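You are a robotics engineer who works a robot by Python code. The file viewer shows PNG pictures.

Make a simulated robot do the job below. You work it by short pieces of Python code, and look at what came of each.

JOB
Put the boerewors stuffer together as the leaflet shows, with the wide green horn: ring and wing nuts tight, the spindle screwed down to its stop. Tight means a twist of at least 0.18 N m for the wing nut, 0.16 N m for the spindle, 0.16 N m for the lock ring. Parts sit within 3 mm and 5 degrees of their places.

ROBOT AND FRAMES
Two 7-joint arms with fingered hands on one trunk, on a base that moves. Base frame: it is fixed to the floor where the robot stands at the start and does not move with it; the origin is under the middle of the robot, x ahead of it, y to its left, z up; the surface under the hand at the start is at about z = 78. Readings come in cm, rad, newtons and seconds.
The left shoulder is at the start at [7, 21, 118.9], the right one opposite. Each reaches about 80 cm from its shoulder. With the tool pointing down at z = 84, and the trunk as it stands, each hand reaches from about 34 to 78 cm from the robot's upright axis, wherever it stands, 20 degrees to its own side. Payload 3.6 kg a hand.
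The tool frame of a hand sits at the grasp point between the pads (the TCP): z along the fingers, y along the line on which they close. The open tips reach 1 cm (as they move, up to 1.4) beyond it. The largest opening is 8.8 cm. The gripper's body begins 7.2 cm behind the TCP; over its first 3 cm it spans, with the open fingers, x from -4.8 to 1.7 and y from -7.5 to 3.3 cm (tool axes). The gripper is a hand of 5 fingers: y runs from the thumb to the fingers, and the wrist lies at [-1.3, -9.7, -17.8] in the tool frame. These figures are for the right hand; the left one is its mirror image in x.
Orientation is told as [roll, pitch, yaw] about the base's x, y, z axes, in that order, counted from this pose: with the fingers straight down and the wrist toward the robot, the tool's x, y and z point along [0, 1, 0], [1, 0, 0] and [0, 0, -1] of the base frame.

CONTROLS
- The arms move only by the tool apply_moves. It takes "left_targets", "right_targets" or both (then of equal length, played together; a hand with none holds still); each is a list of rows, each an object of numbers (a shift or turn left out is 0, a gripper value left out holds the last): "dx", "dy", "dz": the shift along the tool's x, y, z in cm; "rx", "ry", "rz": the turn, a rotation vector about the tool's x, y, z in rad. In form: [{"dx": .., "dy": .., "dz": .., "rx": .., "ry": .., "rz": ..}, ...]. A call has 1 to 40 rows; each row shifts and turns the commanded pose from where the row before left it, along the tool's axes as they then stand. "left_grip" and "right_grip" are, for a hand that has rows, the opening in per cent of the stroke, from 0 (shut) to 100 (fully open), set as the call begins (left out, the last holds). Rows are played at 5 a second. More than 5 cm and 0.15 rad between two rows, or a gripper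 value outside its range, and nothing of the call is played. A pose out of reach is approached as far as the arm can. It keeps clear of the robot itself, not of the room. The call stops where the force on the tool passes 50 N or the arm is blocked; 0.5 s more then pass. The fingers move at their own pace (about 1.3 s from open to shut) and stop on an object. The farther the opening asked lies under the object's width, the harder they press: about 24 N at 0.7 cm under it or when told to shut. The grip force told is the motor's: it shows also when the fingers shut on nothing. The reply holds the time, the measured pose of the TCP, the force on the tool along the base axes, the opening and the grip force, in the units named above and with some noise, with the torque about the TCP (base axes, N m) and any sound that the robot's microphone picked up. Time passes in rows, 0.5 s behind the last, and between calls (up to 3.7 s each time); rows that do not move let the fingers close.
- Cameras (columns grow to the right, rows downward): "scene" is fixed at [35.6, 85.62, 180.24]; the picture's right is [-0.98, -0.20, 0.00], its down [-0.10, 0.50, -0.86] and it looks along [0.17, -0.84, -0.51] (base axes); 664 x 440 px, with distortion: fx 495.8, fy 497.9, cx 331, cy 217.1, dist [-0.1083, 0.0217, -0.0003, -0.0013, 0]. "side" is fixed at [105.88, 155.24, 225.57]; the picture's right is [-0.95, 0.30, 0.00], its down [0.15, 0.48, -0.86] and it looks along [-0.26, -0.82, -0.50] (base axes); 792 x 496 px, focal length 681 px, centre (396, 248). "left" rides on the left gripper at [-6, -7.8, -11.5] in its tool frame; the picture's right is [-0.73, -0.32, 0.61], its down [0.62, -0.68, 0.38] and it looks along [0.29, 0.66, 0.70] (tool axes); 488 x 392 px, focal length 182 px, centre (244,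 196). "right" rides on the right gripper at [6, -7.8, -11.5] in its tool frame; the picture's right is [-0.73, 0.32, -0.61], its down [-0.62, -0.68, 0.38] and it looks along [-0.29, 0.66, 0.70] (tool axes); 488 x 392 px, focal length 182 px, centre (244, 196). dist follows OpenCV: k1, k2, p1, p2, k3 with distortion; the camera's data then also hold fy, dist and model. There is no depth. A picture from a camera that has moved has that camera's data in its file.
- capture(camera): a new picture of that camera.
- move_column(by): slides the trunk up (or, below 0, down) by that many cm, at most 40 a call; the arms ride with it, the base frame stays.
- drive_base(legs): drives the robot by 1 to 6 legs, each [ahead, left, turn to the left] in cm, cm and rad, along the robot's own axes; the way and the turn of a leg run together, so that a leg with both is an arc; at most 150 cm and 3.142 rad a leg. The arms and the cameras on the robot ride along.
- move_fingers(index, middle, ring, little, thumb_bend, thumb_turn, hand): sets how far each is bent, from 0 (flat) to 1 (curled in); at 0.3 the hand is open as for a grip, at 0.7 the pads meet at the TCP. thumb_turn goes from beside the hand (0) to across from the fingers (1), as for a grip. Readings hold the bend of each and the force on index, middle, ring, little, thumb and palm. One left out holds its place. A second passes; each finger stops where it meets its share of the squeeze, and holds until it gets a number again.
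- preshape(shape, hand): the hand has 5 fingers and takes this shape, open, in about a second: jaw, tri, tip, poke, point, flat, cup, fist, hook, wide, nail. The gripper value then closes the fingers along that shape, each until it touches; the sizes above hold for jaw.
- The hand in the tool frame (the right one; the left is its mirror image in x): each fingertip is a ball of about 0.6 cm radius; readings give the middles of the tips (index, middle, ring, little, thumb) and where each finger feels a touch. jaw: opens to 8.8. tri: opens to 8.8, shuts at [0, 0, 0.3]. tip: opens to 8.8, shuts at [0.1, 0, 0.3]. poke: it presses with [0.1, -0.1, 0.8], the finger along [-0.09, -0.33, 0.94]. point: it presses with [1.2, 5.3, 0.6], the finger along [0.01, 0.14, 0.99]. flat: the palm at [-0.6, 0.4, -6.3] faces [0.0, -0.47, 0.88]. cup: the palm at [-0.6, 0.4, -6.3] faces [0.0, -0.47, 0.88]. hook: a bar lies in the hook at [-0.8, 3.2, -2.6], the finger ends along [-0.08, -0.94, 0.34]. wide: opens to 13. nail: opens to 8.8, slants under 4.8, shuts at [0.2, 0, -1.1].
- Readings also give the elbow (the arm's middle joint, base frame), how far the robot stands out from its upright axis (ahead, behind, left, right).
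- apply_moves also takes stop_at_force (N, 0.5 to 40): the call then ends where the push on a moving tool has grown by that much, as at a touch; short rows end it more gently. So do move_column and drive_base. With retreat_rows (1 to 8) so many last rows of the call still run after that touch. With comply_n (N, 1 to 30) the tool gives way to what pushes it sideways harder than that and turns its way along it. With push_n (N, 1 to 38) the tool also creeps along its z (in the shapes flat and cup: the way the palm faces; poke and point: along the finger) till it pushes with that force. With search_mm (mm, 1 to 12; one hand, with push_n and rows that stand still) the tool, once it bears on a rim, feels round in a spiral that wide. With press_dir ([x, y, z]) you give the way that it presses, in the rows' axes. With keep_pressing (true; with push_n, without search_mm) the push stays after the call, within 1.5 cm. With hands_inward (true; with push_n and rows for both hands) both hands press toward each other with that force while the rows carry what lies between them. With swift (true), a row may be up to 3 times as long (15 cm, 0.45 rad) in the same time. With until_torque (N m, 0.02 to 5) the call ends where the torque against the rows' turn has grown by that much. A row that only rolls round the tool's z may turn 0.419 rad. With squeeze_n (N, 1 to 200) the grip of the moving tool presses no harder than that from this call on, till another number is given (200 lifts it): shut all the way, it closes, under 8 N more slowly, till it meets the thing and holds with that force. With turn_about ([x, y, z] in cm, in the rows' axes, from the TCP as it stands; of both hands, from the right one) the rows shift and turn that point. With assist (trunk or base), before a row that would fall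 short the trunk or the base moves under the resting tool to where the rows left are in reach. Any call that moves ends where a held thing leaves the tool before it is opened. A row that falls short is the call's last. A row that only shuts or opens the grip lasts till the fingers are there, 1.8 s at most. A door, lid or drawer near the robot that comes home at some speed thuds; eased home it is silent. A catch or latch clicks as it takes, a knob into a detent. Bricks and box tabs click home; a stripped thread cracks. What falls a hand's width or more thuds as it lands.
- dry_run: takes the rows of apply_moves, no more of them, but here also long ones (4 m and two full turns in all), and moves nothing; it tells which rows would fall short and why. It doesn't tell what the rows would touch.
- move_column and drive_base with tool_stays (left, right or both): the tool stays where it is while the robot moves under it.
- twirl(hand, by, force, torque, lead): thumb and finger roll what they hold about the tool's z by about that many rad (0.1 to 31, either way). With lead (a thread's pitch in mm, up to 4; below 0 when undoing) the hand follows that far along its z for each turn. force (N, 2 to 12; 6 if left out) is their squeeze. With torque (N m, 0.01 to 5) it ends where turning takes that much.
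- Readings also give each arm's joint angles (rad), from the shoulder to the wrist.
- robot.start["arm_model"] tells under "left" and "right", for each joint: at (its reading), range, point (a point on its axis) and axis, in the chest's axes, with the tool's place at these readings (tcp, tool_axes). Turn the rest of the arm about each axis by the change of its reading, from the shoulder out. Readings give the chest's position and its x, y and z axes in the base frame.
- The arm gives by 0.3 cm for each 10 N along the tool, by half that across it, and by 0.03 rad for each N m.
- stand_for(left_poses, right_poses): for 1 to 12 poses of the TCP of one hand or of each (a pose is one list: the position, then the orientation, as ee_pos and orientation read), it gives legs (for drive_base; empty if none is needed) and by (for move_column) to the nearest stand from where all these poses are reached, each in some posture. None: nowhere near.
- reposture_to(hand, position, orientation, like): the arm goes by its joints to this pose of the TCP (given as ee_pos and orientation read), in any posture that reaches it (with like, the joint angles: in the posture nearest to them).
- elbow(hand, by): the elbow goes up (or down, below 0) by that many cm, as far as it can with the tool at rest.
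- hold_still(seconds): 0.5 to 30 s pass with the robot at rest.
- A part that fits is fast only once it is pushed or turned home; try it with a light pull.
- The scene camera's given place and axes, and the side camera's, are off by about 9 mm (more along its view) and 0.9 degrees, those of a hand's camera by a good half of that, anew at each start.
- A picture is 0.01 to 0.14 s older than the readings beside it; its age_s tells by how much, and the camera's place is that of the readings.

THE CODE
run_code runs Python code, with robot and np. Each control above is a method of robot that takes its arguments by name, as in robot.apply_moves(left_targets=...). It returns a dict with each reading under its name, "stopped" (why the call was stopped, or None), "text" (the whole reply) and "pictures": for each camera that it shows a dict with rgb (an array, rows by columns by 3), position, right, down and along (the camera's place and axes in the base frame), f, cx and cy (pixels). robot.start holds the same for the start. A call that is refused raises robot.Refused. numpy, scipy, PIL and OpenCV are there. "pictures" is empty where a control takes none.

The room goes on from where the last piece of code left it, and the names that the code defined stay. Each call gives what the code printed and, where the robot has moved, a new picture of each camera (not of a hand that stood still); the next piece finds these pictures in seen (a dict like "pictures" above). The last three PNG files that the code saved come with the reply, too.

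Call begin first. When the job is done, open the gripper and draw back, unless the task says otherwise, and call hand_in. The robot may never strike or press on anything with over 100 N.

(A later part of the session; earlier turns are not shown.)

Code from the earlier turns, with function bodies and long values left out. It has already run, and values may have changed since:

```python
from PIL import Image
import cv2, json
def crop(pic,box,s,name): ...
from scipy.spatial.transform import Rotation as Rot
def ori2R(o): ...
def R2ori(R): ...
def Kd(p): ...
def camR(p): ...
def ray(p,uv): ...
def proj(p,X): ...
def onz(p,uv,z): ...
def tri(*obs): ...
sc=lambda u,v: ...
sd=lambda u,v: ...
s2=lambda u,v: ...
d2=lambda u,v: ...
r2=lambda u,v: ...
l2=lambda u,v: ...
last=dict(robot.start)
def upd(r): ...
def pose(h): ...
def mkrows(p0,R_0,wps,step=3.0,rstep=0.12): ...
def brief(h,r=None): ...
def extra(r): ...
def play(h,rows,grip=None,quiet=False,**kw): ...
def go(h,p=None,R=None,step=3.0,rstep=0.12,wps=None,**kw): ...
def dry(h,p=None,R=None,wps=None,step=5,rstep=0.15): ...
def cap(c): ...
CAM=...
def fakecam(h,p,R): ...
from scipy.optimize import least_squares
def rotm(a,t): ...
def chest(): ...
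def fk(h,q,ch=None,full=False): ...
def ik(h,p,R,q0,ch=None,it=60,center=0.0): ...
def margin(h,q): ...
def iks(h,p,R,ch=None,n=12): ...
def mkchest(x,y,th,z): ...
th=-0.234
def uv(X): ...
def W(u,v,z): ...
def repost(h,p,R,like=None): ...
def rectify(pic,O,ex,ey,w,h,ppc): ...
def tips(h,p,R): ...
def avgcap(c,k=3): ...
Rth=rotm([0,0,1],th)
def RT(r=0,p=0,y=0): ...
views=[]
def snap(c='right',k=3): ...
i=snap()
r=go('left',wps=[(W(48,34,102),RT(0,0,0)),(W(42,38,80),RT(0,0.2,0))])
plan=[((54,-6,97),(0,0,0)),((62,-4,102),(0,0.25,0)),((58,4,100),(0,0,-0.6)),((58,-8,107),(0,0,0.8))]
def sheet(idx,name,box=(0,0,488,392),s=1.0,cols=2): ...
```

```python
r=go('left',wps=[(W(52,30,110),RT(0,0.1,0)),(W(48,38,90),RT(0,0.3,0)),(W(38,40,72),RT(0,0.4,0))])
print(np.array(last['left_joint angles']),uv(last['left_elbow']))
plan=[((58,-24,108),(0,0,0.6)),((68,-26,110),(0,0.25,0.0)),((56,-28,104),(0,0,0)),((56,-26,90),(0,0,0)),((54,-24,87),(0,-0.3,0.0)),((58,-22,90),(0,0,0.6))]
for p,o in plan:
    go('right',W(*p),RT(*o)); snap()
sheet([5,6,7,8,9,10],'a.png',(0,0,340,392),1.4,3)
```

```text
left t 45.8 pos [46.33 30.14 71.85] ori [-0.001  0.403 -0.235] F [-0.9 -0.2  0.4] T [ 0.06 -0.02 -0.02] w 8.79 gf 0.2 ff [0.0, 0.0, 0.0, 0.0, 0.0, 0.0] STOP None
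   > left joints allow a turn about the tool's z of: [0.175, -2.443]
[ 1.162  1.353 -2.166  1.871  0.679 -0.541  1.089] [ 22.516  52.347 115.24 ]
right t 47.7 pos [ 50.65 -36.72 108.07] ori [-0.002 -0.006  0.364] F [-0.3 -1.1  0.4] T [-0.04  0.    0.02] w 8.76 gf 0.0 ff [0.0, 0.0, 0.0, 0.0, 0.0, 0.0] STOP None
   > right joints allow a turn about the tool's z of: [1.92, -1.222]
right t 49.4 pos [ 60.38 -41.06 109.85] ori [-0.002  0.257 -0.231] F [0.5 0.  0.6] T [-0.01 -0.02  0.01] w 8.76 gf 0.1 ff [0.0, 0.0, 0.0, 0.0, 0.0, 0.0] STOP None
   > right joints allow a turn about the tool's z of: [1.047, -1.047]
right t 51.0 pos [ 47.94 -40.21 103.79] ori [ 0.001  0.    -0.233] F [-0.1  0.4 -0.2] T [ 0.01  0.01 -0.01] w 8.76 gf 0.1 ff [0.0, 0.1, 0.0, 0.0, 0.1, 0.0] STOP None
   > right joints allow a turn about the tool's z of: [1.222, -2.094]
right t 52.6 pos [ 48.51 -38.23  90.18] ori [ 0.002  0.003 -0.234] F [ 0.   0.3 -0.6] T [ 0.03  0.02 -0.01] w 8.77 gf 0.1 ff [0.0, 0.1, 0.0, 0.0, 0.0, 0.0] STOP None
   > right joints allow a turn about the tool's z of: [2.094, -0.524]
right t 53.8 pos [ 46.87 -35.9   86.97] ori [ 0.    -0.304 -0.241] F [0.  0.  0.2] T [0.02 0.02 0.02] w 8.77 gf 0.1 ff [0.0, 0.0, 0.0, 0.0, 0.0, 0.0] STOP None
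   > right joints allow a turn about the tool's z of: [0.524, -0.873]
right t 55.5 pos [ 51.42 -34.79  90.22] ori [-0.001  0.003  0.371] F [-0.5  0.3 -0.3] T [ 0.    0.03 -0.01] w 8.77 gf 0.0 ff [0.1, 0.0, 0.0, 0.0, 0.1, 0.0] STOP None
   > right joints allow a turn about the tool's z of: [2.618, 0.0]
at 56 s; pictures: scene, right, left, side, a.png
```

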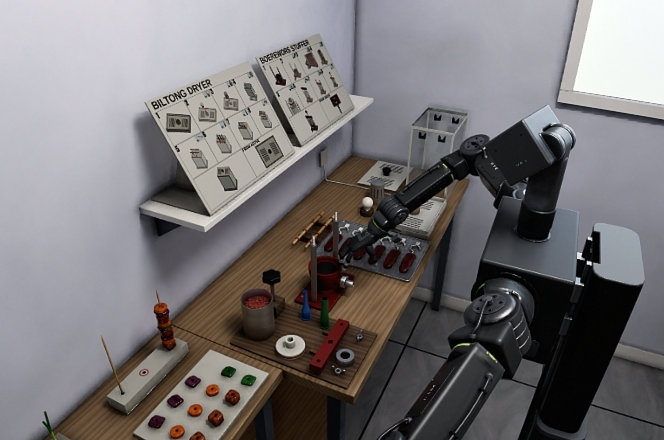

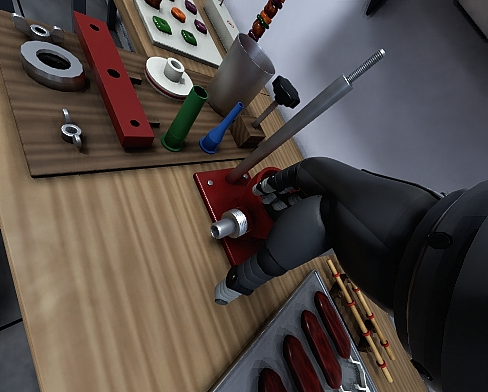

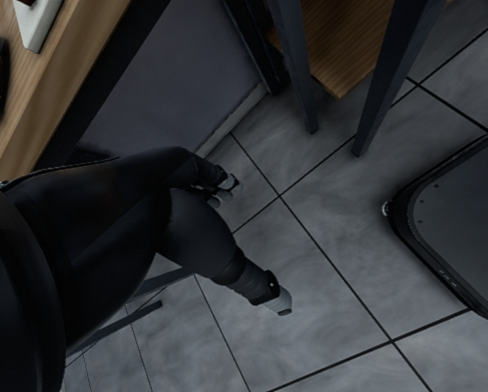

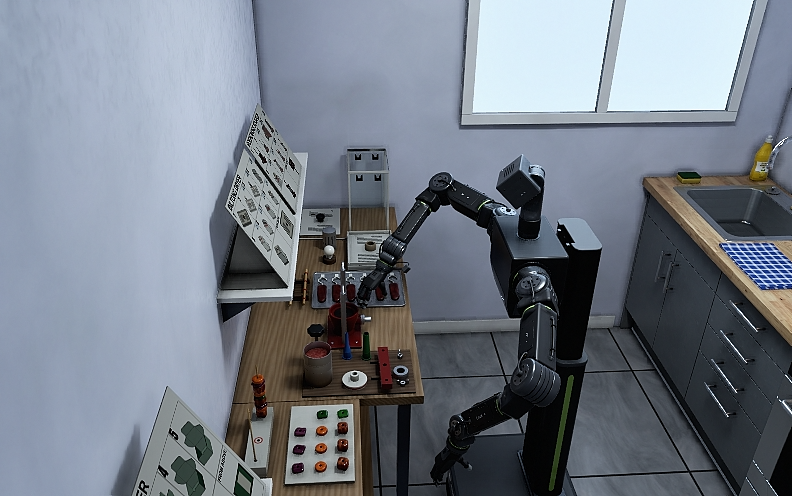

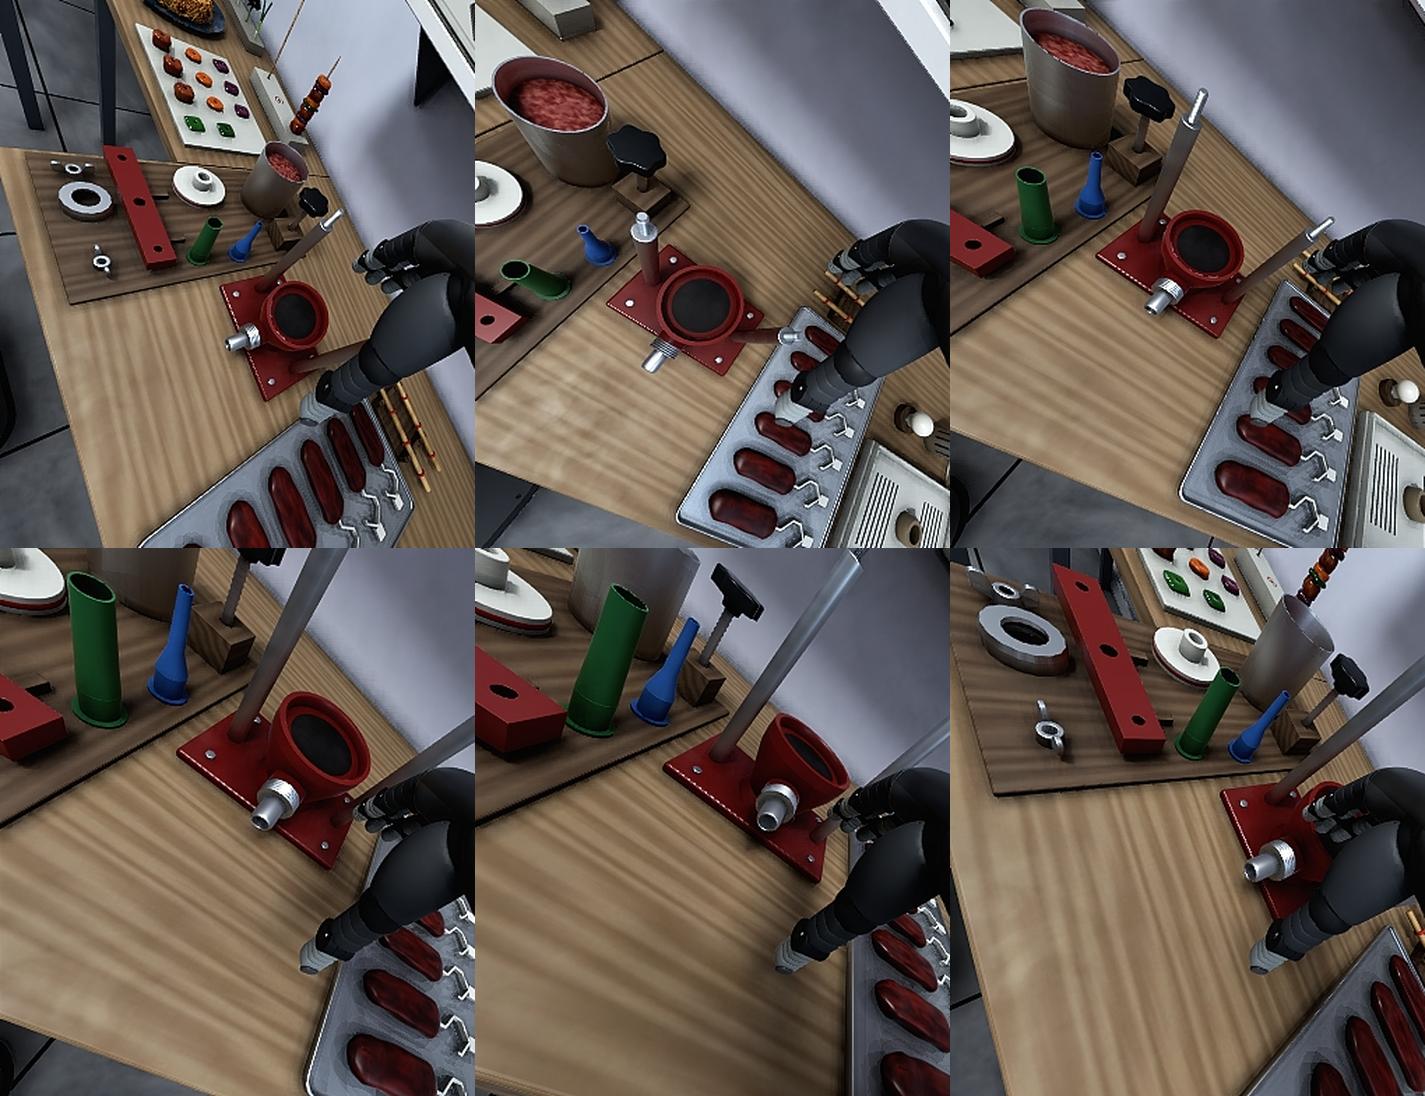

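```python
def T(u,v,ox,oy,s): return np.array([(u-ox+0.5)/s-0.5,(v-oy+0.5)/s-0.5])
raw={0:(0,0,3,dict(h2=(118,529),h3=(287,629),FL=(521,623),FR=(692,745))),
1:(0,0,1.7,dict(h1=(138,299),h2=(232,359),h3=(310,410),FL=(397,394))),
2:(578,0,1.7,dict(h1=(708,373),h2=(794,422),h3=(867,463),FL=(967,427),BL=(998,372),FR=(1050,486))),
3:(0,666,1.7,dict(h1=(215,1151),h2=(313,1135),h3=(383,1124))),
4:(578,666,1.7,dict(h1=(809,966),h2=(818,1026),h3=(827,1094),FL=(911,1150),FR=(938,1296))),
5:(0,0,1.398,dict(h1=(122,157),h2=(138,201),h3=(157,249),FL=(236,294),FR=(271,382))),
6:(475,0,1.398,dict(h3=(486,320),FL=(629,303),BL=(672,259),FR=(719,359),BR=(751,315))),
7:(950,0,1.398,dict(h3=(973,244),FL=(1123,254),BL=(1162,222),FR=(1216,320))),
8:(0,548,1.398,dict(FL=(210,755),FR=(328,846))),
9:(475,548,1.398,dict(h3=(503,690),FL=(696,770),FR=(814,861))),
10:(950,548,1.398,dict(h1=(1083,585),h2=(1108,652),h3=(1138,720),FL=(1243,803)))}
from scipy import ndimage as ndi
def blob(img,c,kind,rad=13):
    x0,y0=int(round(c[0])),int(round(c[1])); xa,ya=max(0,x0-rad),max(0,y0-rad)
    w=img[ya:y0+rad+1,xa:x0+rad+1].astype(float)
    g=w[...,0] if kind=='h' else -w[...,1]
    g=ndi.zoom(g,4,order=1,grid_mode=True,mode='nearest'); cx,cy=int((c[0]-xa+.5)*4),int((c[1]-ya+.5)*4)
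    loc=g[max(0,cy-6):cy+7,max(0,cx-6):cx+7]; lo=loc.min(); hi=np.median(g[max(0,cy-32):cy+33,max(0,cx-32):cx+33]) if kind!='h' else np.percentile(g[max(0,cy-40):cy+41,max(0,cx-40):cx+41],70)
    m=g<(0.5*lo+0.5*hi if kind=='h' else 0.3*lo+0.7*hi); lab,nn=ndi.label(m); iy,ix=np.unravel_index(loc.argmin(),loc.shape); l=lab[max(0,cy-6)+iy,max(0,cx-6)+ix]
    mm=ndi.binary_fill_holes(lab==l); yy,xx=np.nonzero(mm)
    return np.array([xa+(xx.mean()+.5)/4-.5,ya+(yy.mean()+.5)/4-.5]),mm.sum()/16
obs=[]
for i,(ox,oy,s,d) in raw.items():
    for k,(u,v) in d.items():
        c=T(u,v,ox,oy,s); b,a=blob(views[i]['rgb'],c,k[0])
        ok=np.linalg.norm(b-c)<1.5
        if not ok: print('bad',i,k,c,b,a)
        obs.append((i,k,b if ok else c))
names=sorted({o[1] for o in obs})
c0,M0=CAM['right']
for vw in views[:4]: print(vw['tR'].T@(vw['position']-vw['tp']),Rot.from_matrix(M0.T@vw['tR'].T@camR(vw)).as_rotvec())
def camfix(vw,x):
    # x: shift in camera axes (3), rotation (3), df
    Rm=camR(vw); Rn=Rm@Rot.from_rotvec(x[3:6]).as_matrix()
    q=dict(vw); q['position']=vw['position']+Rm@x[:3]; q['right'],q['down'],q['along']=Rn.T; q['cx']=243.5;q['cy']=195.5
    if len(x)>6: q['f']=181.7+x[6]
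    return q
X0=np.array([tri(*[(views[i],b) for i,k2,b in obs if k2==k])[0] for k in names])
def res(z,nx):
    x=z[:nx];X=z[nx:].reshape(-1,3); cs=[camfix(v,x) for v in views]
    return np.concatenate([proj(cs[i],X[names.index(k)])[0]-b for i,k,b in obs])
for nx in (6,7):
    s=least_squares(res,np.r_[np.zeros(nx),X0.ravel()],args=(nx,),loss='soft_l1',f_scale=0.5)
    print(nx,'rms before',res(np.r_[np.zeros(nx),X0.ravel()],nx).std(),'after',s.fun.std(),s.x[:nx]); print(dict(zip(names,uv(s.x[nx:].reshape(-1,3)).round(2).tolist())))
    if nx==6: xc=s.x[:6]; print([(o[0],o[1],r.round(1).tolist()) for o,r in zip(obs,s.fun.reshape(-1,2))])
```

```text
bad 7 FL [123.606 181.546] [122.265 182.541] 23.0
bad 7 FR [190.129 228.756] [188.113 228.595] 15.8125
bad 8 FR [234.479 213.019] [232.043 212.246] 20.6875
bad 9 FR [242.347 223.749] [240.118 221.706] 15.625
[  6.126  -7.664 -11.345] [ 0.001 -0.     0.   ]
[  6.15   -7.635 -11.57 ] [ 0.002  0.003 -0.002]
[  5.97   -7.746 -11.413] [-0.     0.002 -0.   ]
[  6.036  -7.893 -11.506] [0.002 0.003 0.001]
6 rms before 0.9887623022249626 after 0.6155575790708546 [-0.469 -0.159 -0.468  0.004  0.004  0.002]
{'BL': [72.97, -13.26, 79.3], 'BR': [58.19, -14.55, 146.53], 'FL': [64.67, -13.22, 79.34], 'FR': [64.63, -28.31, 79.51], 'h1': [55.75, 10.09, 81.74], 'h2': [55.87, 2.61, 81.87], 'h3': [55.98, -4.87, 81.95]}
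[(0, 'h2', [0.2, 0.6]), (0, 'h3', [0.3, 0.7]), (0, 'FL', [0.4, 0.3]), (0, 'FR', [0.9, 0.8]), (1, 'h1', [-0.6, 2.0]), (1, 'h2', [-0.7, 1.6]), (1, 'h3', [-0.9, 1.5]), (1, 'FL', [-0.4, 0.2]), (2, 'h1', [-0.1, -0.7]), (2, 'h2', [-0.4, -0.6]), (2, 'h3', [-0.3, -0.3]), (2, 'FL', [-0.1, -0.7]), (2, 'BL', [-0.3, 0.0]), (2, 'FR', [0.2, -0.0]), (3, 'h1', [0.7, -0.3]), (3, 'h2', [0.4, -0.2]), (3, 'h3', [0.3, -0.1]), (4, 'h1', [0.5, -0.0]), (4, 'h2', [0.6, -0.0]), (4, 'h3', [0.5, 0.0]), (4, 'FL', [0.2, -0.0]), (4, 'FR', [0.0, 0.6]), (5, 'h1', [-0.3, -0.7]), (5, 'h2', [-0.3, -0.7]), (5, 'h3', [-0.3, -0.5]), (5, 'FL', [-0.2, -0.4]), (5, 'FR', [0.3, 0.4]), (6, 'h3', [-0.4, -0.1]), (6, 'FL', [0.1, -0.2]), (6, 'BL', [-0.2, 0.1]), (6, 'FR', [0.8, 0.1]), (6, 'BR', [-0.0, 0.0]), (7, 'h3', [1.1, 0.0]), (7, 'FL', [-0.8, 0.8]), (7, 'BL', [0.7, -0.1]), (7, 'FR', [-1.1, -0.2]), (8, 'FL', [-0.4, -0.1]), (8, 'FR', [-1.9, -0.1]), (9, 'h3', [-0.1, -0.2]), (9, 'FL', [0.9, -0.3]), (9, 'FR', [-1.2, -1.8]), (10, 'h1', [0.1, 0.2]), (10, 'h2', [0.3, -0.1]), (10, 'h3', [0.3, 0.2]), (10, 'FL', [0.2, 0.6])]
7 rms before 0.9887623022249626 after 0.6120361776232736 [-0.49  -0.149 -0.427  0.004  0.005  0.001 -0.575]
{'BL': [72.95, -13.26, 79.34], 'BR': [57.23, -13.65, 150.86], 'FL': [64.66, -13.23, 79.36], 'FR': [64.62, -28.32, 79.56], 'h1': [55.73, 10.08, 81.75], 'h2': [55.85, 2.6, 81.88], 'h3': [55.97, -4.89, 81.95]}
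at 56 s; pictures: none, as the robot has not moved
```

```python
r=robot.capture(camera='right'); print(r.keys()); print(r['text'])
A=[];B=[]
for i in range(6):
    r=upd(robot.capture(camera='right')); q=r['pictures']['right']; A.append(np.r_[q['position'],q['along']]); 
    B.append(np.r_[last['right_ee_pos'],last['right_orientation'],last['clock']])
print(np.array(A));print(np.array(B))
B=[]
for i in range(6):
    r=upd(robot.hold_still(seconds=0.5)); B.append(np.r_[last['right_ee_pos'],last['right_orientation'],last['right_force'],last['right_wrist_torque'],last['clock']]); 
    print(np.array(last['right_joint angles']),last['chest position'])
print(np.array(B))
```

```text
dict_keys(['stopped', 'text', 'taken', 'pictures'])
taken
[[ 41.93  -31.95  101.57    0.716  -0.034  -0.697]
 [ 41.93  -31.95  101.57    0.716  -0.034  -0.697]
 [ 41.93  -31.95  101.57    0.716  -0.034  -0.697]
 [ 41.93  -31.95  101.57    0.716  -0.034  -0.697]
 [ 41.93  -31.95  101.57    0.716  -0.034  -0.697]
 [ 41.93  -31.95  101.57    0.716  -0.034  -0.697]]
[[ 51.42  -34.79   90.22   -0.001   0.003   0.371  55.5  ]
 [ 51.42  -34.79   90.22   -0.001   0.003   0.371  55.5  ]
 [ 51.42  -34.79   90.22   -0.001   0.003   0.371  55.5  ]
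 [ 51.42  -34.79   90.22   -0.001   0.003   0.371  55.5  ]
 [ 51.42  -34.79   90.22   -0.001   0.003   0.371  55.5  ]
 [ 51.42  -34.79   90.22   -0.001   0.003   0.371  55.5  ]]
[ 1.758  1.089 -2.238  1.929  1.145 -0.463  0.483] [8.32, -0.37, 121.06]
[ 1.758  1.091 -2.238  1.929  1.145 -0.463  0.485] [8.32, -0.38, 121.06]
[ 1.758  1.091 -2.238  1.929  1.145 -0.463  0.485] [8.32, -0.38, 121.06]
[ 1.758  1.091 -2.238  1.929  1.145 -0.463  0.485] [8.32, -0.38, 121.06]
[ 1.758  1.091 -2.238  1.929  1.145 -0.463  0.485] [8.32, -0.38, 121.06]
[ 1.758  1.091 -2.238  1.929  1.145 -0.463  0.485] [8.32, -0.38, 121.06]
[[ 51.41  -34.79   90.18   -0.003   0.003   0.369   0.     -0.1    -0.8     0.     -0.01   -0.02   56.   ]
 [ 51.41  -34.8    90.17   -0.003   0.003   0.369   0.      0.8    -0.2     0.02    0.01    0.     56.5  ]
 [ 51.41  -34.8    90.17   -0.003   0.003   0.369  -0.3    -0.5     0.9     0.01    0.04    0.01   57.   ]
 [ 51.41  -34.8    90.17   -0.003   0.003   0.369   0.      0.4     0.5     0.     -0.01   -0.01   57.5  ]
 [ 51.4   -34.8    90.17   -0.003   0.003   0.369  -0.7    -0.1    -0.4    -0.02    0.02   -0.04   58.1  ]
 [ 51.41  -34.8    90.17   -0.003   0.003   0.369   0.1     0.3    -0.5    -0.02    0.04    0.     58.6  ]]
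at 59 s; pictures: scene, side
```

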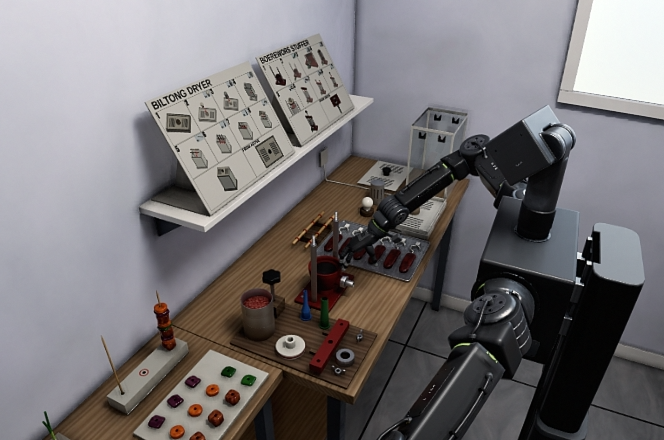

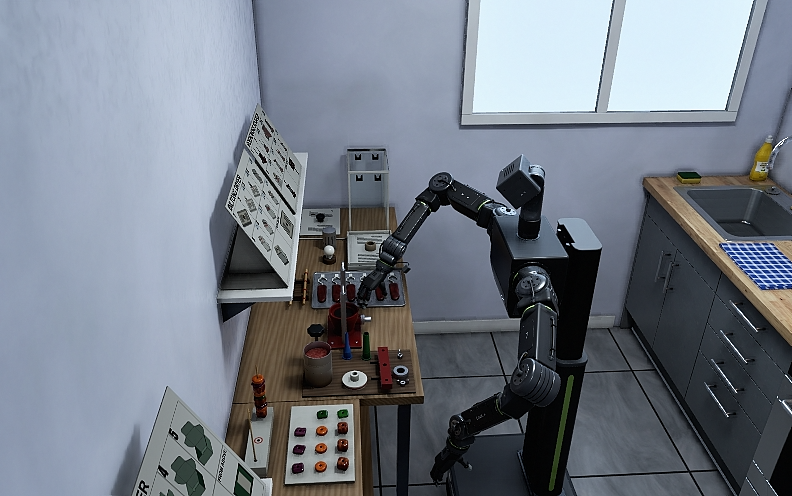

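```python
a=cap('right')['rgb'].astype(float);b=cap('right')['rgb'].astype(float);print('img noise',np.abs(a-b).mean())
for vw in views: print(vw['tR'].T@(vw['position']-vw['tp']),Rot.from_matrix(M0.T@vw['tR'].T@camR(vw)).as_rotvec(),vw['age_s'])
q=cap('right');p,R=pose('right');print('now',R.T@(q['position']-p))
obs2=[o for o in obs if (o[0],o[1]) not in [(7,'FL'),(7,'FR'),(8,'FR'),(9,'FR'),(6,'BR')]]
def fromtcp(vw):
    q=dict(vw); q['position']=vw['tp']+vw['tR']@np.array([6,-7.8,-11.5]); q['right'],q['down'],q['along']=(vw['tR']@M0).T; return q
for mode in (0,1):
    vs=[fromtcp(v) if mode else v for v in views]
    def res(z,nx):
        x=z[:nx];X=z[nx:].reshape(-1,3); cs=[camfix(v,x) for v in vs]
        return np.concatenate([proj(cs[i],X[names.index(k)])[0]-b for i,k,b in obs2])
    s=least_squares(res,np.r_[np.zeros(6),X0.ravel()],args=(6,),loss='soft_l1',f_scale=0.5)
    print(mode,s.fun.std(),s.x[:6]); print(dict(zip(names,uv(s.x[6:].reshape(-1,3)).round(2).tolist())))
    rr=s.fun.reshape(-1,2); print([ (i,rr[[o[0]==i for o in obs2]].mean(0).round(1).tolist()) for i in range(11)])
```

```text
img noise 3.997377537080406
[  6.126  -7.664 -11.345] [ 0.001 -0.     0.   ] 0.015
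[  6.15   -7.635 -11.57 ] [ 0.002  0.003 -0.002] 0.044
[  5.97   -7.746 -11.413] [-0.     0.002 -0.   ] 0.041
[  6.036  -7.893 -11.506] [0.002 0.003 0.001] 0.021
[  6.205  -7.681 -11.333] [ 0.001 -0.002 -0.002] 0.032
[  5.992  -7.657 -11.348] [ 0.    -0.001  0.   ] 0.037
[  6.04   -7.746 -11.469] [0.002 0.    0.003] 0.017
[  6.141  -7.734 -11.594] [-0.     0.001  0.001] 0.014
[  5.97   -7.774 -11.405] [0.001 0.004 0.   ] 0.044
[  6.051  -7.744 -11.485] [-0.001  0.002  0.001] 0.025
[  6.076  -7.849 -11.333] [0.001 0.002 0.002] 0.039
now [  6.043  -7.848 -11.355]
0 0.47438745427396317 [-0.44   0.068 -0.441  0.01   0.003  0.005]
{'BL': [73.0, -13.22, 79.34], 'BR': [61.68, -17.93, 154.42], 'FL': [64.7, -13.2, 79.25], 'FR': [64.63, -28.08, 79.49], 'h1': [55.74, 10.07, 81.85], 'h2': [55.87, 2.62, 81.89], 'h3': [56.01, -4.86, 81.87]}
[(0, [0.2, 0.5]), (1, [-0.8, 1.0]), (2, [-0.3, -0.5]), (3, [0.5, -0.2]), (4, [0.4, 0.2]), (5, [-0.2, -0.2]), (6, [-0.1, 0.0]), (7, [1.0, 0.1]), (8, [-0.7, -0.2]), (9, [0.2, -0.5]), (10, [0.2, 0.1])]
1 0.3413430319141961 [-0.387 -0.168 -0.366  0.008  0.003  0.008]
{'BL': [73.18, -13.2, 79.13], 'BR': [55.42, -16.01, 149.85], 'FL': [64.77, -13.14, 79.42], 'FR': [64.7, -28.12, 79.51], 'h1': [55.89, 10.15, 82.06], 'h2': [56.01, 2.69, 82.07], 'h3': [56.13, -4.8, 82.0]}
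[(0, [-0.3, 0.1]), (1, [-0.1, -0.6]), (2, [0.4, 0.0]), (3, [0.3, 0.2]), (4, [-0.1, -0.1]), (5, [0.2, 0.1]), (6, [-0.3, -0.2]), (7, [0.2, -0.3]), (8, [-0.2, 0.5]), (9, [0.3, -0.2]), (10, [-0.2, 0.7])]
at 59 s; pictures: none, as the robot has not moved
```

```python
def mixcam(vw,a):
    t=fromtcp(vw); q=dict(vw); q['position']=a*t['position']+(1-a)*vw['position']
    for k in ('right','down','along'): q[k]=a*t[k]+(1-a)*vw[k]
    return q
for a in (0.5,0.7,1.0):
    vs=[mixcam(v,a) for v in views]
    s=least_squares(res,np.r_[np.zeros(6),X0.ravel()],args=(6,),loss='soft_l1',f_scale=0.5); print(a,s.fun.std(),s.x[:6])
XC={'right':s.x[:6].copy(),'left':np.zeros(6)}
MIX=1.0
def cal(vw):
    # calibrated camera, in table frame (u,v,z)
    h=vw.get('h','right')
    t=dict(vw); cc=np.array([6 if h=='right' else -6,-7.8,-11.5]); t['position']=MIX*(vw['tp']+vw['tR']@cc)+(1-MIX)*vw['position']
    for k,col in zip(('right','down','along'),(vw['tR']@CAM[h][1]).T): t[k]=MIX*col+(1-MIX)*vw[k]
    q=camfix(t,XC[h])
    for k in ('position','right','down','along'): q[k]=Rth.T@q[k]
    return q
def snap(c='right',k=3,wait=0.5):
    if wait: upd(robot.hold_still(seconds=wait))
    q=avgcap(c,k); q['tp'],q['tR']=pose(c); q['h']=c; q['tips']=np.array(last[c+'_fingertips']); views.append(q); return len(views)-1
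def C(i): return cal(views[i])
def fproj(c,X):
    Y=(np.atleast_2d(X)-c['position'])@np.array([c['right'],c['down'],c['along']]).T
    return np.c_[c['cx']+c['f']*Y[:,0]/Y[:,2],c['cy']+c['f']*Y[:,1]/Y[:,2]]
def basis(a):
    a=np.array(a,float);a/=np.linalg.norm(a); e1=np.cross([0,0,1.],a) if abs(a[2])<0.9 else np.cross([0,1.,0],a); e1/=np.linalg.norm(e1); return e1,np.cross(a,e1),a
def circ(c,r,a=(0,0,1),n=48,t0=0,t1=2*np.pi):
    e1,e2,_=basis(a); t=np.linspace(t0,t1,n); return np.array(c)+r*(np.cos(t)[:,None]*e1+np.sin(t)[:,None]*e2)
def zoomview(c,ctr,rad_cm=4,size=400,curves=(),up=(0,0,1),grid=False):
    # virtual camera at the same place that looks at ctr
    ctr=np.array(ctr,float); d=ctr-c['position']; dist=np.linalg.norm(d); a=d/dist
    up=np.array(up,float)
    if abs(a@up)>0.97: up=np.array([1.,0,0])
    e1=np.cross(a,up);e1/=np.linalg.norm(e1);e2=np.cross(a,e1)
    img=rectify(c,ctr-rad_cm*e1-rad_cm*e2,e1,e2,2*rad_cm+1e-6,2*rad_cm+1e-6,size/(2*rad_cm))
    vc=dict(position=c['position'],right=e1,down=e2,along=a,f=dist*size/(2*rad_cm),cx=size/2,cy=size/2,rgb=img)
    img=img.copy()
    cols=[(0,255,255),(255,255,0),(255,0,255),(0,255,0),(255,128,0)]
    for k,cv in enumerate(curves):
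        pts=fproj(vc,cv)
        if len(pts)==1: cv2.drawMarker(img,tuple(int(round(x)) for x in pts[0]),cols[k%5],cv2.MARKER_CROSS,9,1)
        else: cv2.polylines(img,[np.round(pts*16).astype(np.int32)],False,cols[k%5],1,cv2.LINE_AA,4)
    vc['ov']=img; return vc
def tile(ims,name,cols=3,labels=None):
    h,w=ims[0].shape[:2]; rows=(len(ims)+cols-1)//cols; out=np.zeros((rows*h,cols*w,3),'u1')
    for k,im in enumerate(ims):
        im=im.copy()
        if labels: cv2.putText(im,str(labels[k]),(4,16),0,0.55,(255,255,0),1)
        out[(k//cols)*h:(k//cols+1)*h,(k%cols)*w:(k%cols+1)*w]=im
    Image.fromarray(out).save(name)
def show(idx,ctr,rad=4,curves=(),name='a.png',size=400,cols=3,gamma=1.0):
    global ZV
    ZV=[zoomview(C(i) if isinstance(i,(int,np.integer)) else i,ctr,rad,size,curves) for i in idx]
    tile([(255*(z['ov']/255.)**gamma).astype('u1') for z in ZV],name,min(cols,len(idx)),[i if isinstance(i,(int,np.integer)) else '' for i in idx]); return ZV
show([0,4,6,8,9,10],(61.5,-20.6,83.5),4,name='a.png')
show([0,1,5,8,9,10],(63,-6.5,83.5),6,name='b.png',gamma=0.7)
show([1,2,3,4,5,10],(51,4,80),5,name='c.png')
```

```text
0.5 0.28128634168950967 [-0.425 -0.003 -0.413  0.01   0.003  0.007]
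0.7 0.2696393973744136 [-0.406 -0.075 -0.399  0.009  0.003  0.007]
1.0 0.3413430319141961 [-0.387 -0.168 -0.366  0.008  0.003  0.008]
at 59 s; pictures: a.png, b.png, c.png
```

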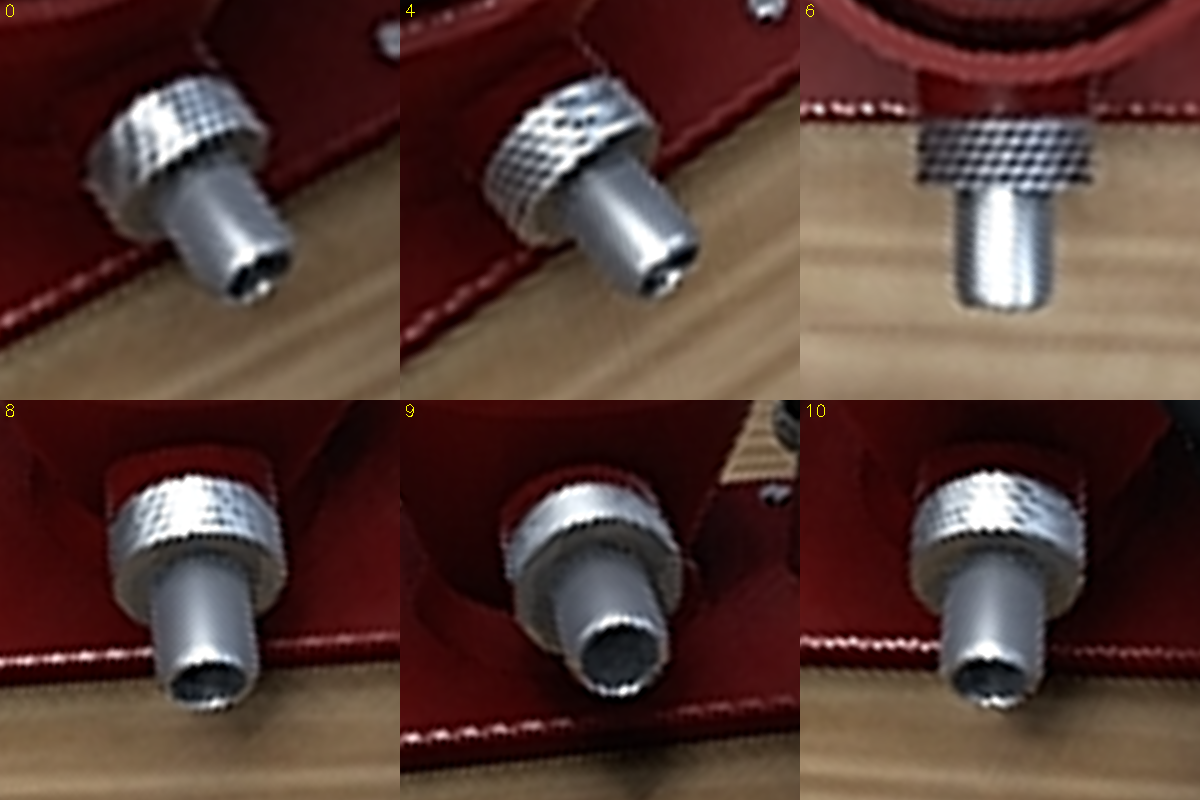

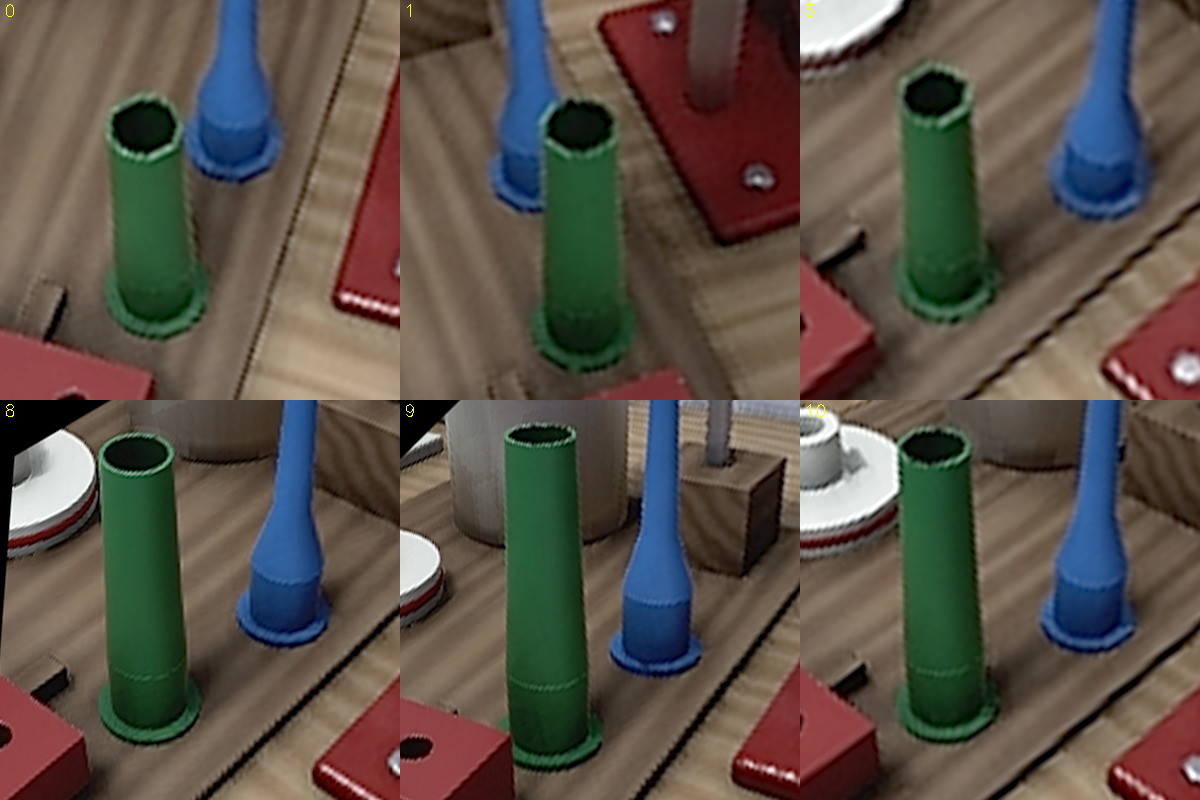

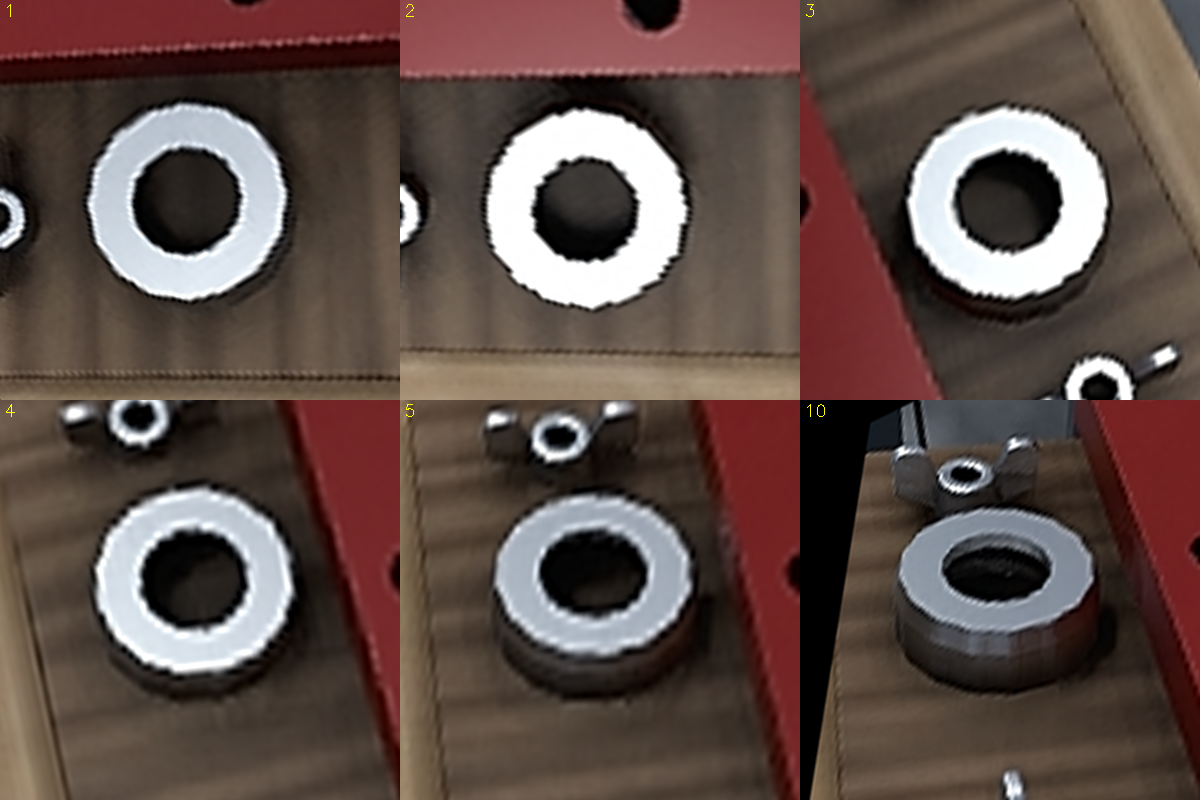

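```python
MIX=0.62
vs=[mixcam(v,MIX) for v in views]
s=least_squares(res,np.r_[np.zeros(6),X0.ravel()],args=(6,),loss='soft_l1',f_scale=0.5); XC['right']=s.x[:6].copy()
PT=dict(zip(names,uv(s.x[6:].reshape(-1,3)))); print(PT)
def ztri(d):
    # d: {tile index:(x,y) in sheet px}
    ob=[]
    for k,(x,y) in d.items():
        z=ZV[k]; sz=z['rgb'].shape[0]; ob.append((z,(x%sz,y%sz)))
    return tri(*ob)
def edgefit(cams,curvefn,x0,ranges=(3,2,1.5),pol=0,chan=None,minG=8,verbose=True):
    x=np.array(x0,float)
    for rg in ranges:
        data=[]
        for ci,c in enumerate(cams):
            img=c['rgb'].astype('f4')
            if chan is not None: img=(img@np.array(chan,'f4'))[...,None]
            for k,cv in enumerate(curvefn(x,c)):
                p=fproj(c,cv); t=np.gradient(p,axis=0); t/=np.linalg.norm(t,axis=1)[:,None]+1e-9; nn=np.c_[t[:,1],-t[:,0]]
                if np.linalg.norm(p[0]-p[-1])<1e-3: nn*=np.sign(((p-p.mean(0))*nn).sum())
                ss=np.arange(-rg-1,rg+1.01,0.25); G=p[:,None,:]+ss[None,:,None]*nn[:,None,:]
                prof=0
                for tt in (-0.7,0,0.7):
                    G2=G+tt*t[:,None,:]
                    prof=prof+cv2.remap(img,G2[...,0].astype('f4'),G2[...,1].astype('f4'),cv2.INTER_LINEAR).reshape(len(p),len(ss),-1)/3
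                g=prof[:,6:]-prof[:,:-6]; sm=ss[3:-3]
                pk=pol[k] if isinstance(pol,(list,tuple)) else pol
                gm=np.linalg.norm(g,axis=2)/np.sqrt(g.shape[2]) if pk==0 else pk*g.mean(2)
                j=gm.argmax(1); ok=(gm.max(1)>minG)&(j>0)&(j<len(sm)-1)&(p[:,0]>3)&(p[:,0]<484)&(p[:,1]>3)&(p[:,1]<388)
                e=p+sm[j][:,None]*nn
                data.append((ci,k,ok,e,nn))
        def rs(x):
            cvs=[curvefn(x,c) for c in cams]
            return np.concatenate([((fproj(cams[ci],cvs[ci][k])-e)*nn).sum(1)[ok] for ci,k,ok,e,nn in data])
        s=least_squares(rs,x,loss='cauchy',f_scale=0.5); x=s.x
    if verbose: print('  fit',x.round(3),'n',len(s.fun),'mad px',np.median(np.abs(s.fun)).round(2))
    return x
def fitc(idx,c,rs_,axis=(0,0,1),**kw):
    cams=[C(i) for i in idx]
    return edgefit(cams,lambda x,cm:[circ(x[:3],r,axis) for r in x[3:]],np.r_[c,rs_],**kw)
ring=fitc([1,2,3,4,5,10],(50.9,4.2,80.4),(2.5,1.3),pol=[-1,1])
show([1,2,3,4,5,10],ring[:3],4,[circ(ring[:3],ring[3]),circ(ring[:3],ring[4]),circ(ring[:3]-[0,0,1.8],ring[3])],name='c.png')
show([0,1,5,8,9,10],(63,-6.5,83.5),6,name='b.png',gamma=0.7)
print(ztri({0:(145,127),1:(580,127),2:(935,95),3:(137,453),4:(541,435),5:(935,445)}))
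show([0,4,6,8,9,10],(61.5,-20.6,83.5),4,name='a.png')
print(ztri({0:(257,275),1:(668,272),2:(1003,305),3:(207,685),4:(617,659),5:(992,681)}))
show([0,1,2,3,4,5],(67,6,80),6,name='a.png')
show([0,1,2,3,5,7],(78,3,86),7,name='b.png')
```

```text
{'BL': array([ 73.108, -13.202,  79.221]), 'BR': array([ 56.532, -12.526, 151.526]), 'FL': array([ 64.735, -13.167,  79.364]), 'FR': array([ 64.673, -28.1  ,  79.486]), 'h1': array([55.831, 10.128, 81.993]), 'h2': array([55.953,  2.658, 82.018]), 'h3': array([56.079, -4.817, 81.939])}
  fit [50.851  4.266 80.738  2.406  1.325] n 576 mad px 0.24
(array([61.7  , -5.409, 88.853]), [0.03, 0.08, 0.05, 0.06, 0.08, 0.1])
(array([ 59.416, -20.599,  83.604]), [0.03, 0.04, 0.06, 0.03, 0.08, 0.09])
at 59 s; pictures: c.png, a.png, b.png
```

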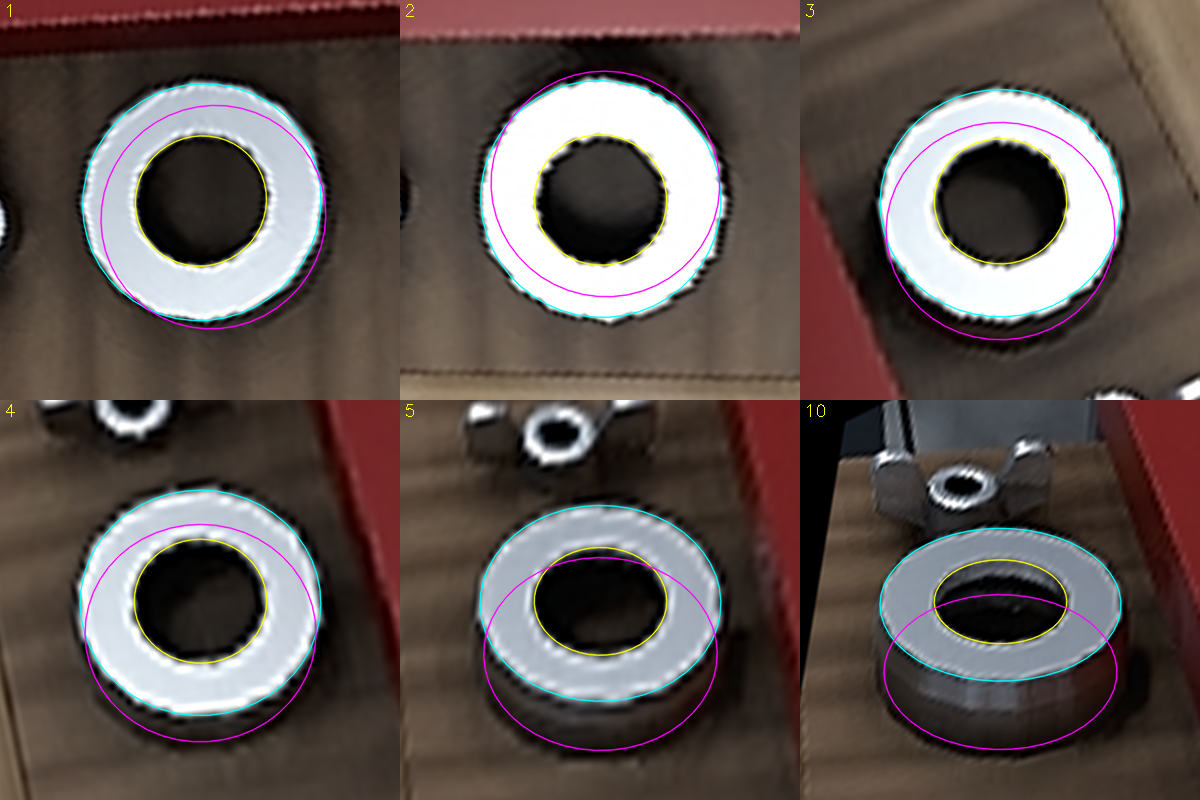

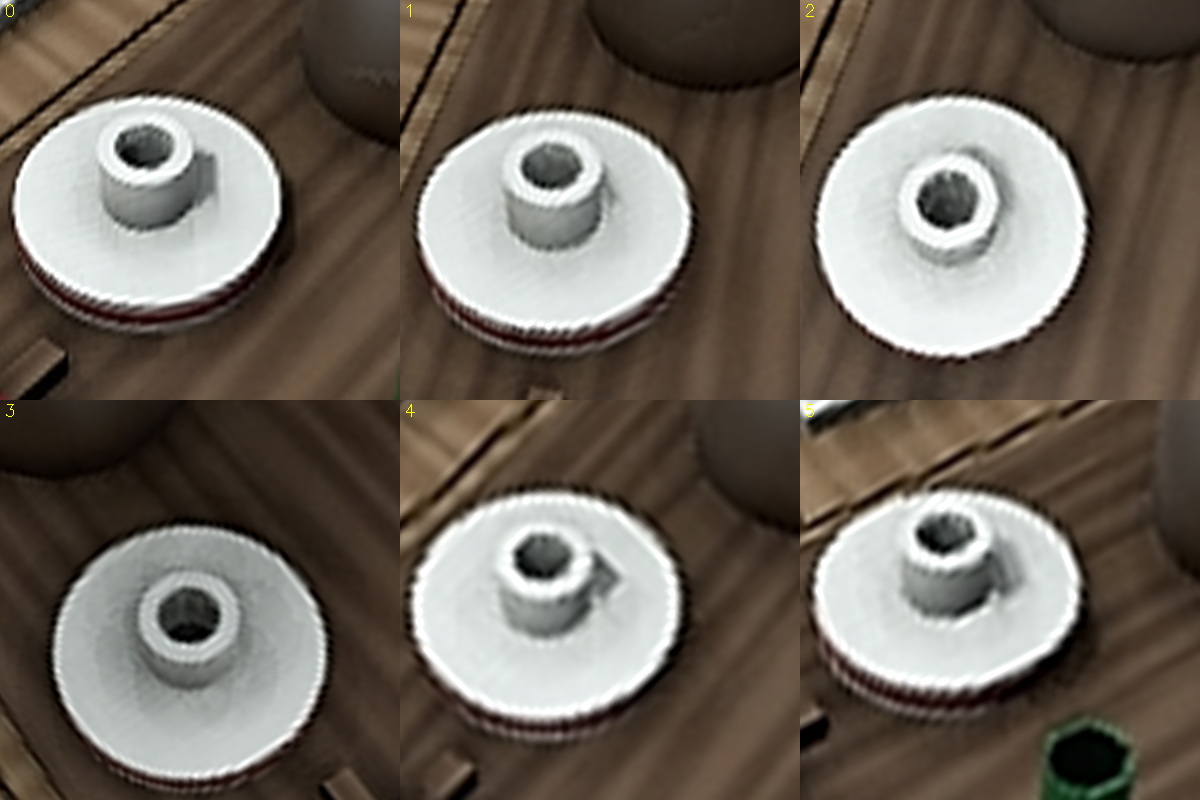

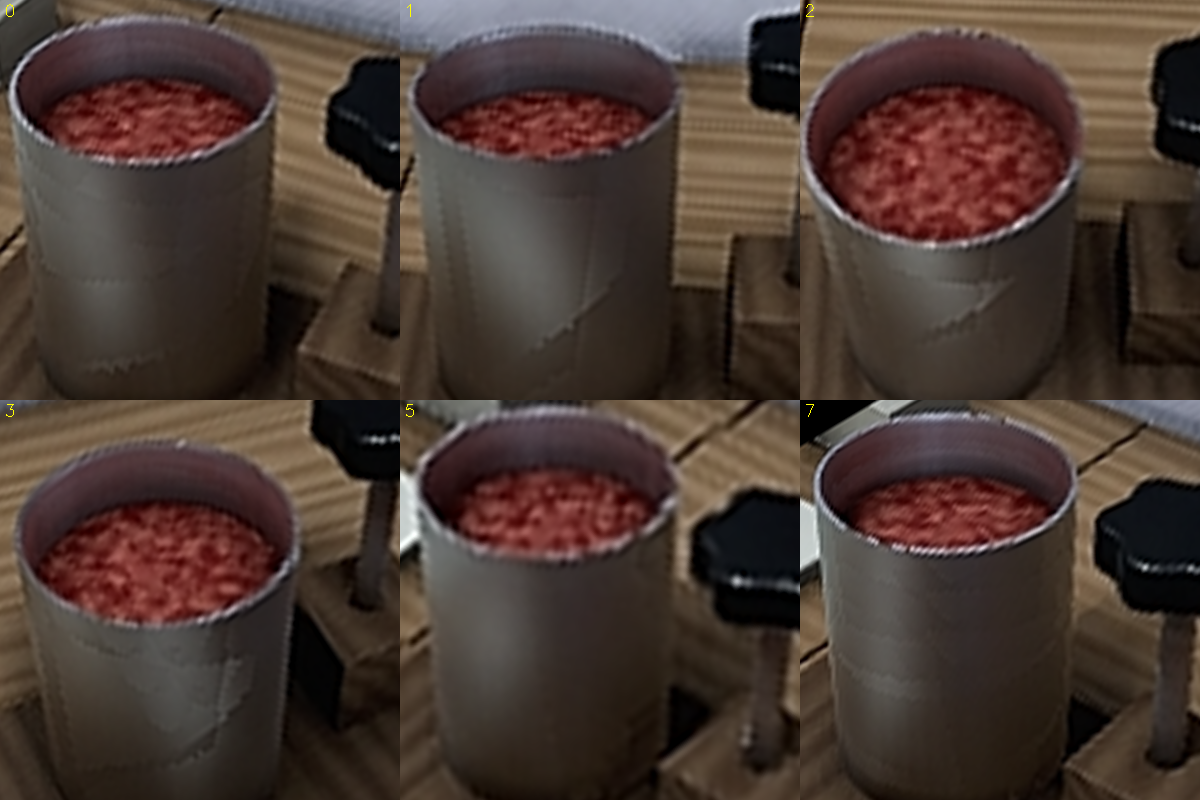

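```python
b0=ztri({0:(143,90),1:(547,92),2:(943,138),3:(156,532),4:(547,483),5:(947,482)}); print(b0)
barrel=fitc([0,1,2,3,5,7],b0[0],(4.25,),pol=0)
show([0,1,2,3,4,5],(67,6,80),6,name='a.png')
p0=ztri({0:(145,147),1:(550,165),2:(949,200),3:(188,614),4:(543,556),5:(945,532)}); print(p0)
hub=fitc([0,1,2,3,4,5],p0[0],(0.8,),pol=1)
pist=fitc([0,1,2,3,4,5],p0[0]-[0,0,2.0],(3.95,),pol=-1)
show([0,1,2,3,4,5],pist[:3],5.5,[circ(pist[:3],pist[3]),circ(hub[:3],hub[3]),circ(hub[:3],1.35),circ(pist[:3]-[0,0,1.2],pist[3])],name='a.png')
bb=np.r_[barrel[:2],78.9]
show([0,1,2,3,6,7],barrel[:3]-[0,0,5],8,[circ(barrel[:3],barrel[3]),circ(bb,barrel[3]),circ(barrel[:3]-[0,0,2.4],barrel[3]-.2)],name='b.png')
show([0,4,5,6,7,8],(68.9,-20.6,86),7,name='c.png',gamma=0.7)
```

```text
(array([77.296,  4.751, 90.503]), [0.03, 0.15, 0.18, 0.12, 0.06, 0.04])
  fit [77.306  4.752 90.733  4.188] n 285 mad px 0.49
(array([65.843,  7.129, 82.61 ]), [0.05, 0.04, 0.08, 0.05, 0.02, 0.02])
  fit [65.839  7.133 82.604  0.835] n 288 mad px 0.24
  fit [65.842  7.125 80.367  3.981] n 288 mad px 0.24
at 59 s; pictures: a.png, b.png, c.png
```

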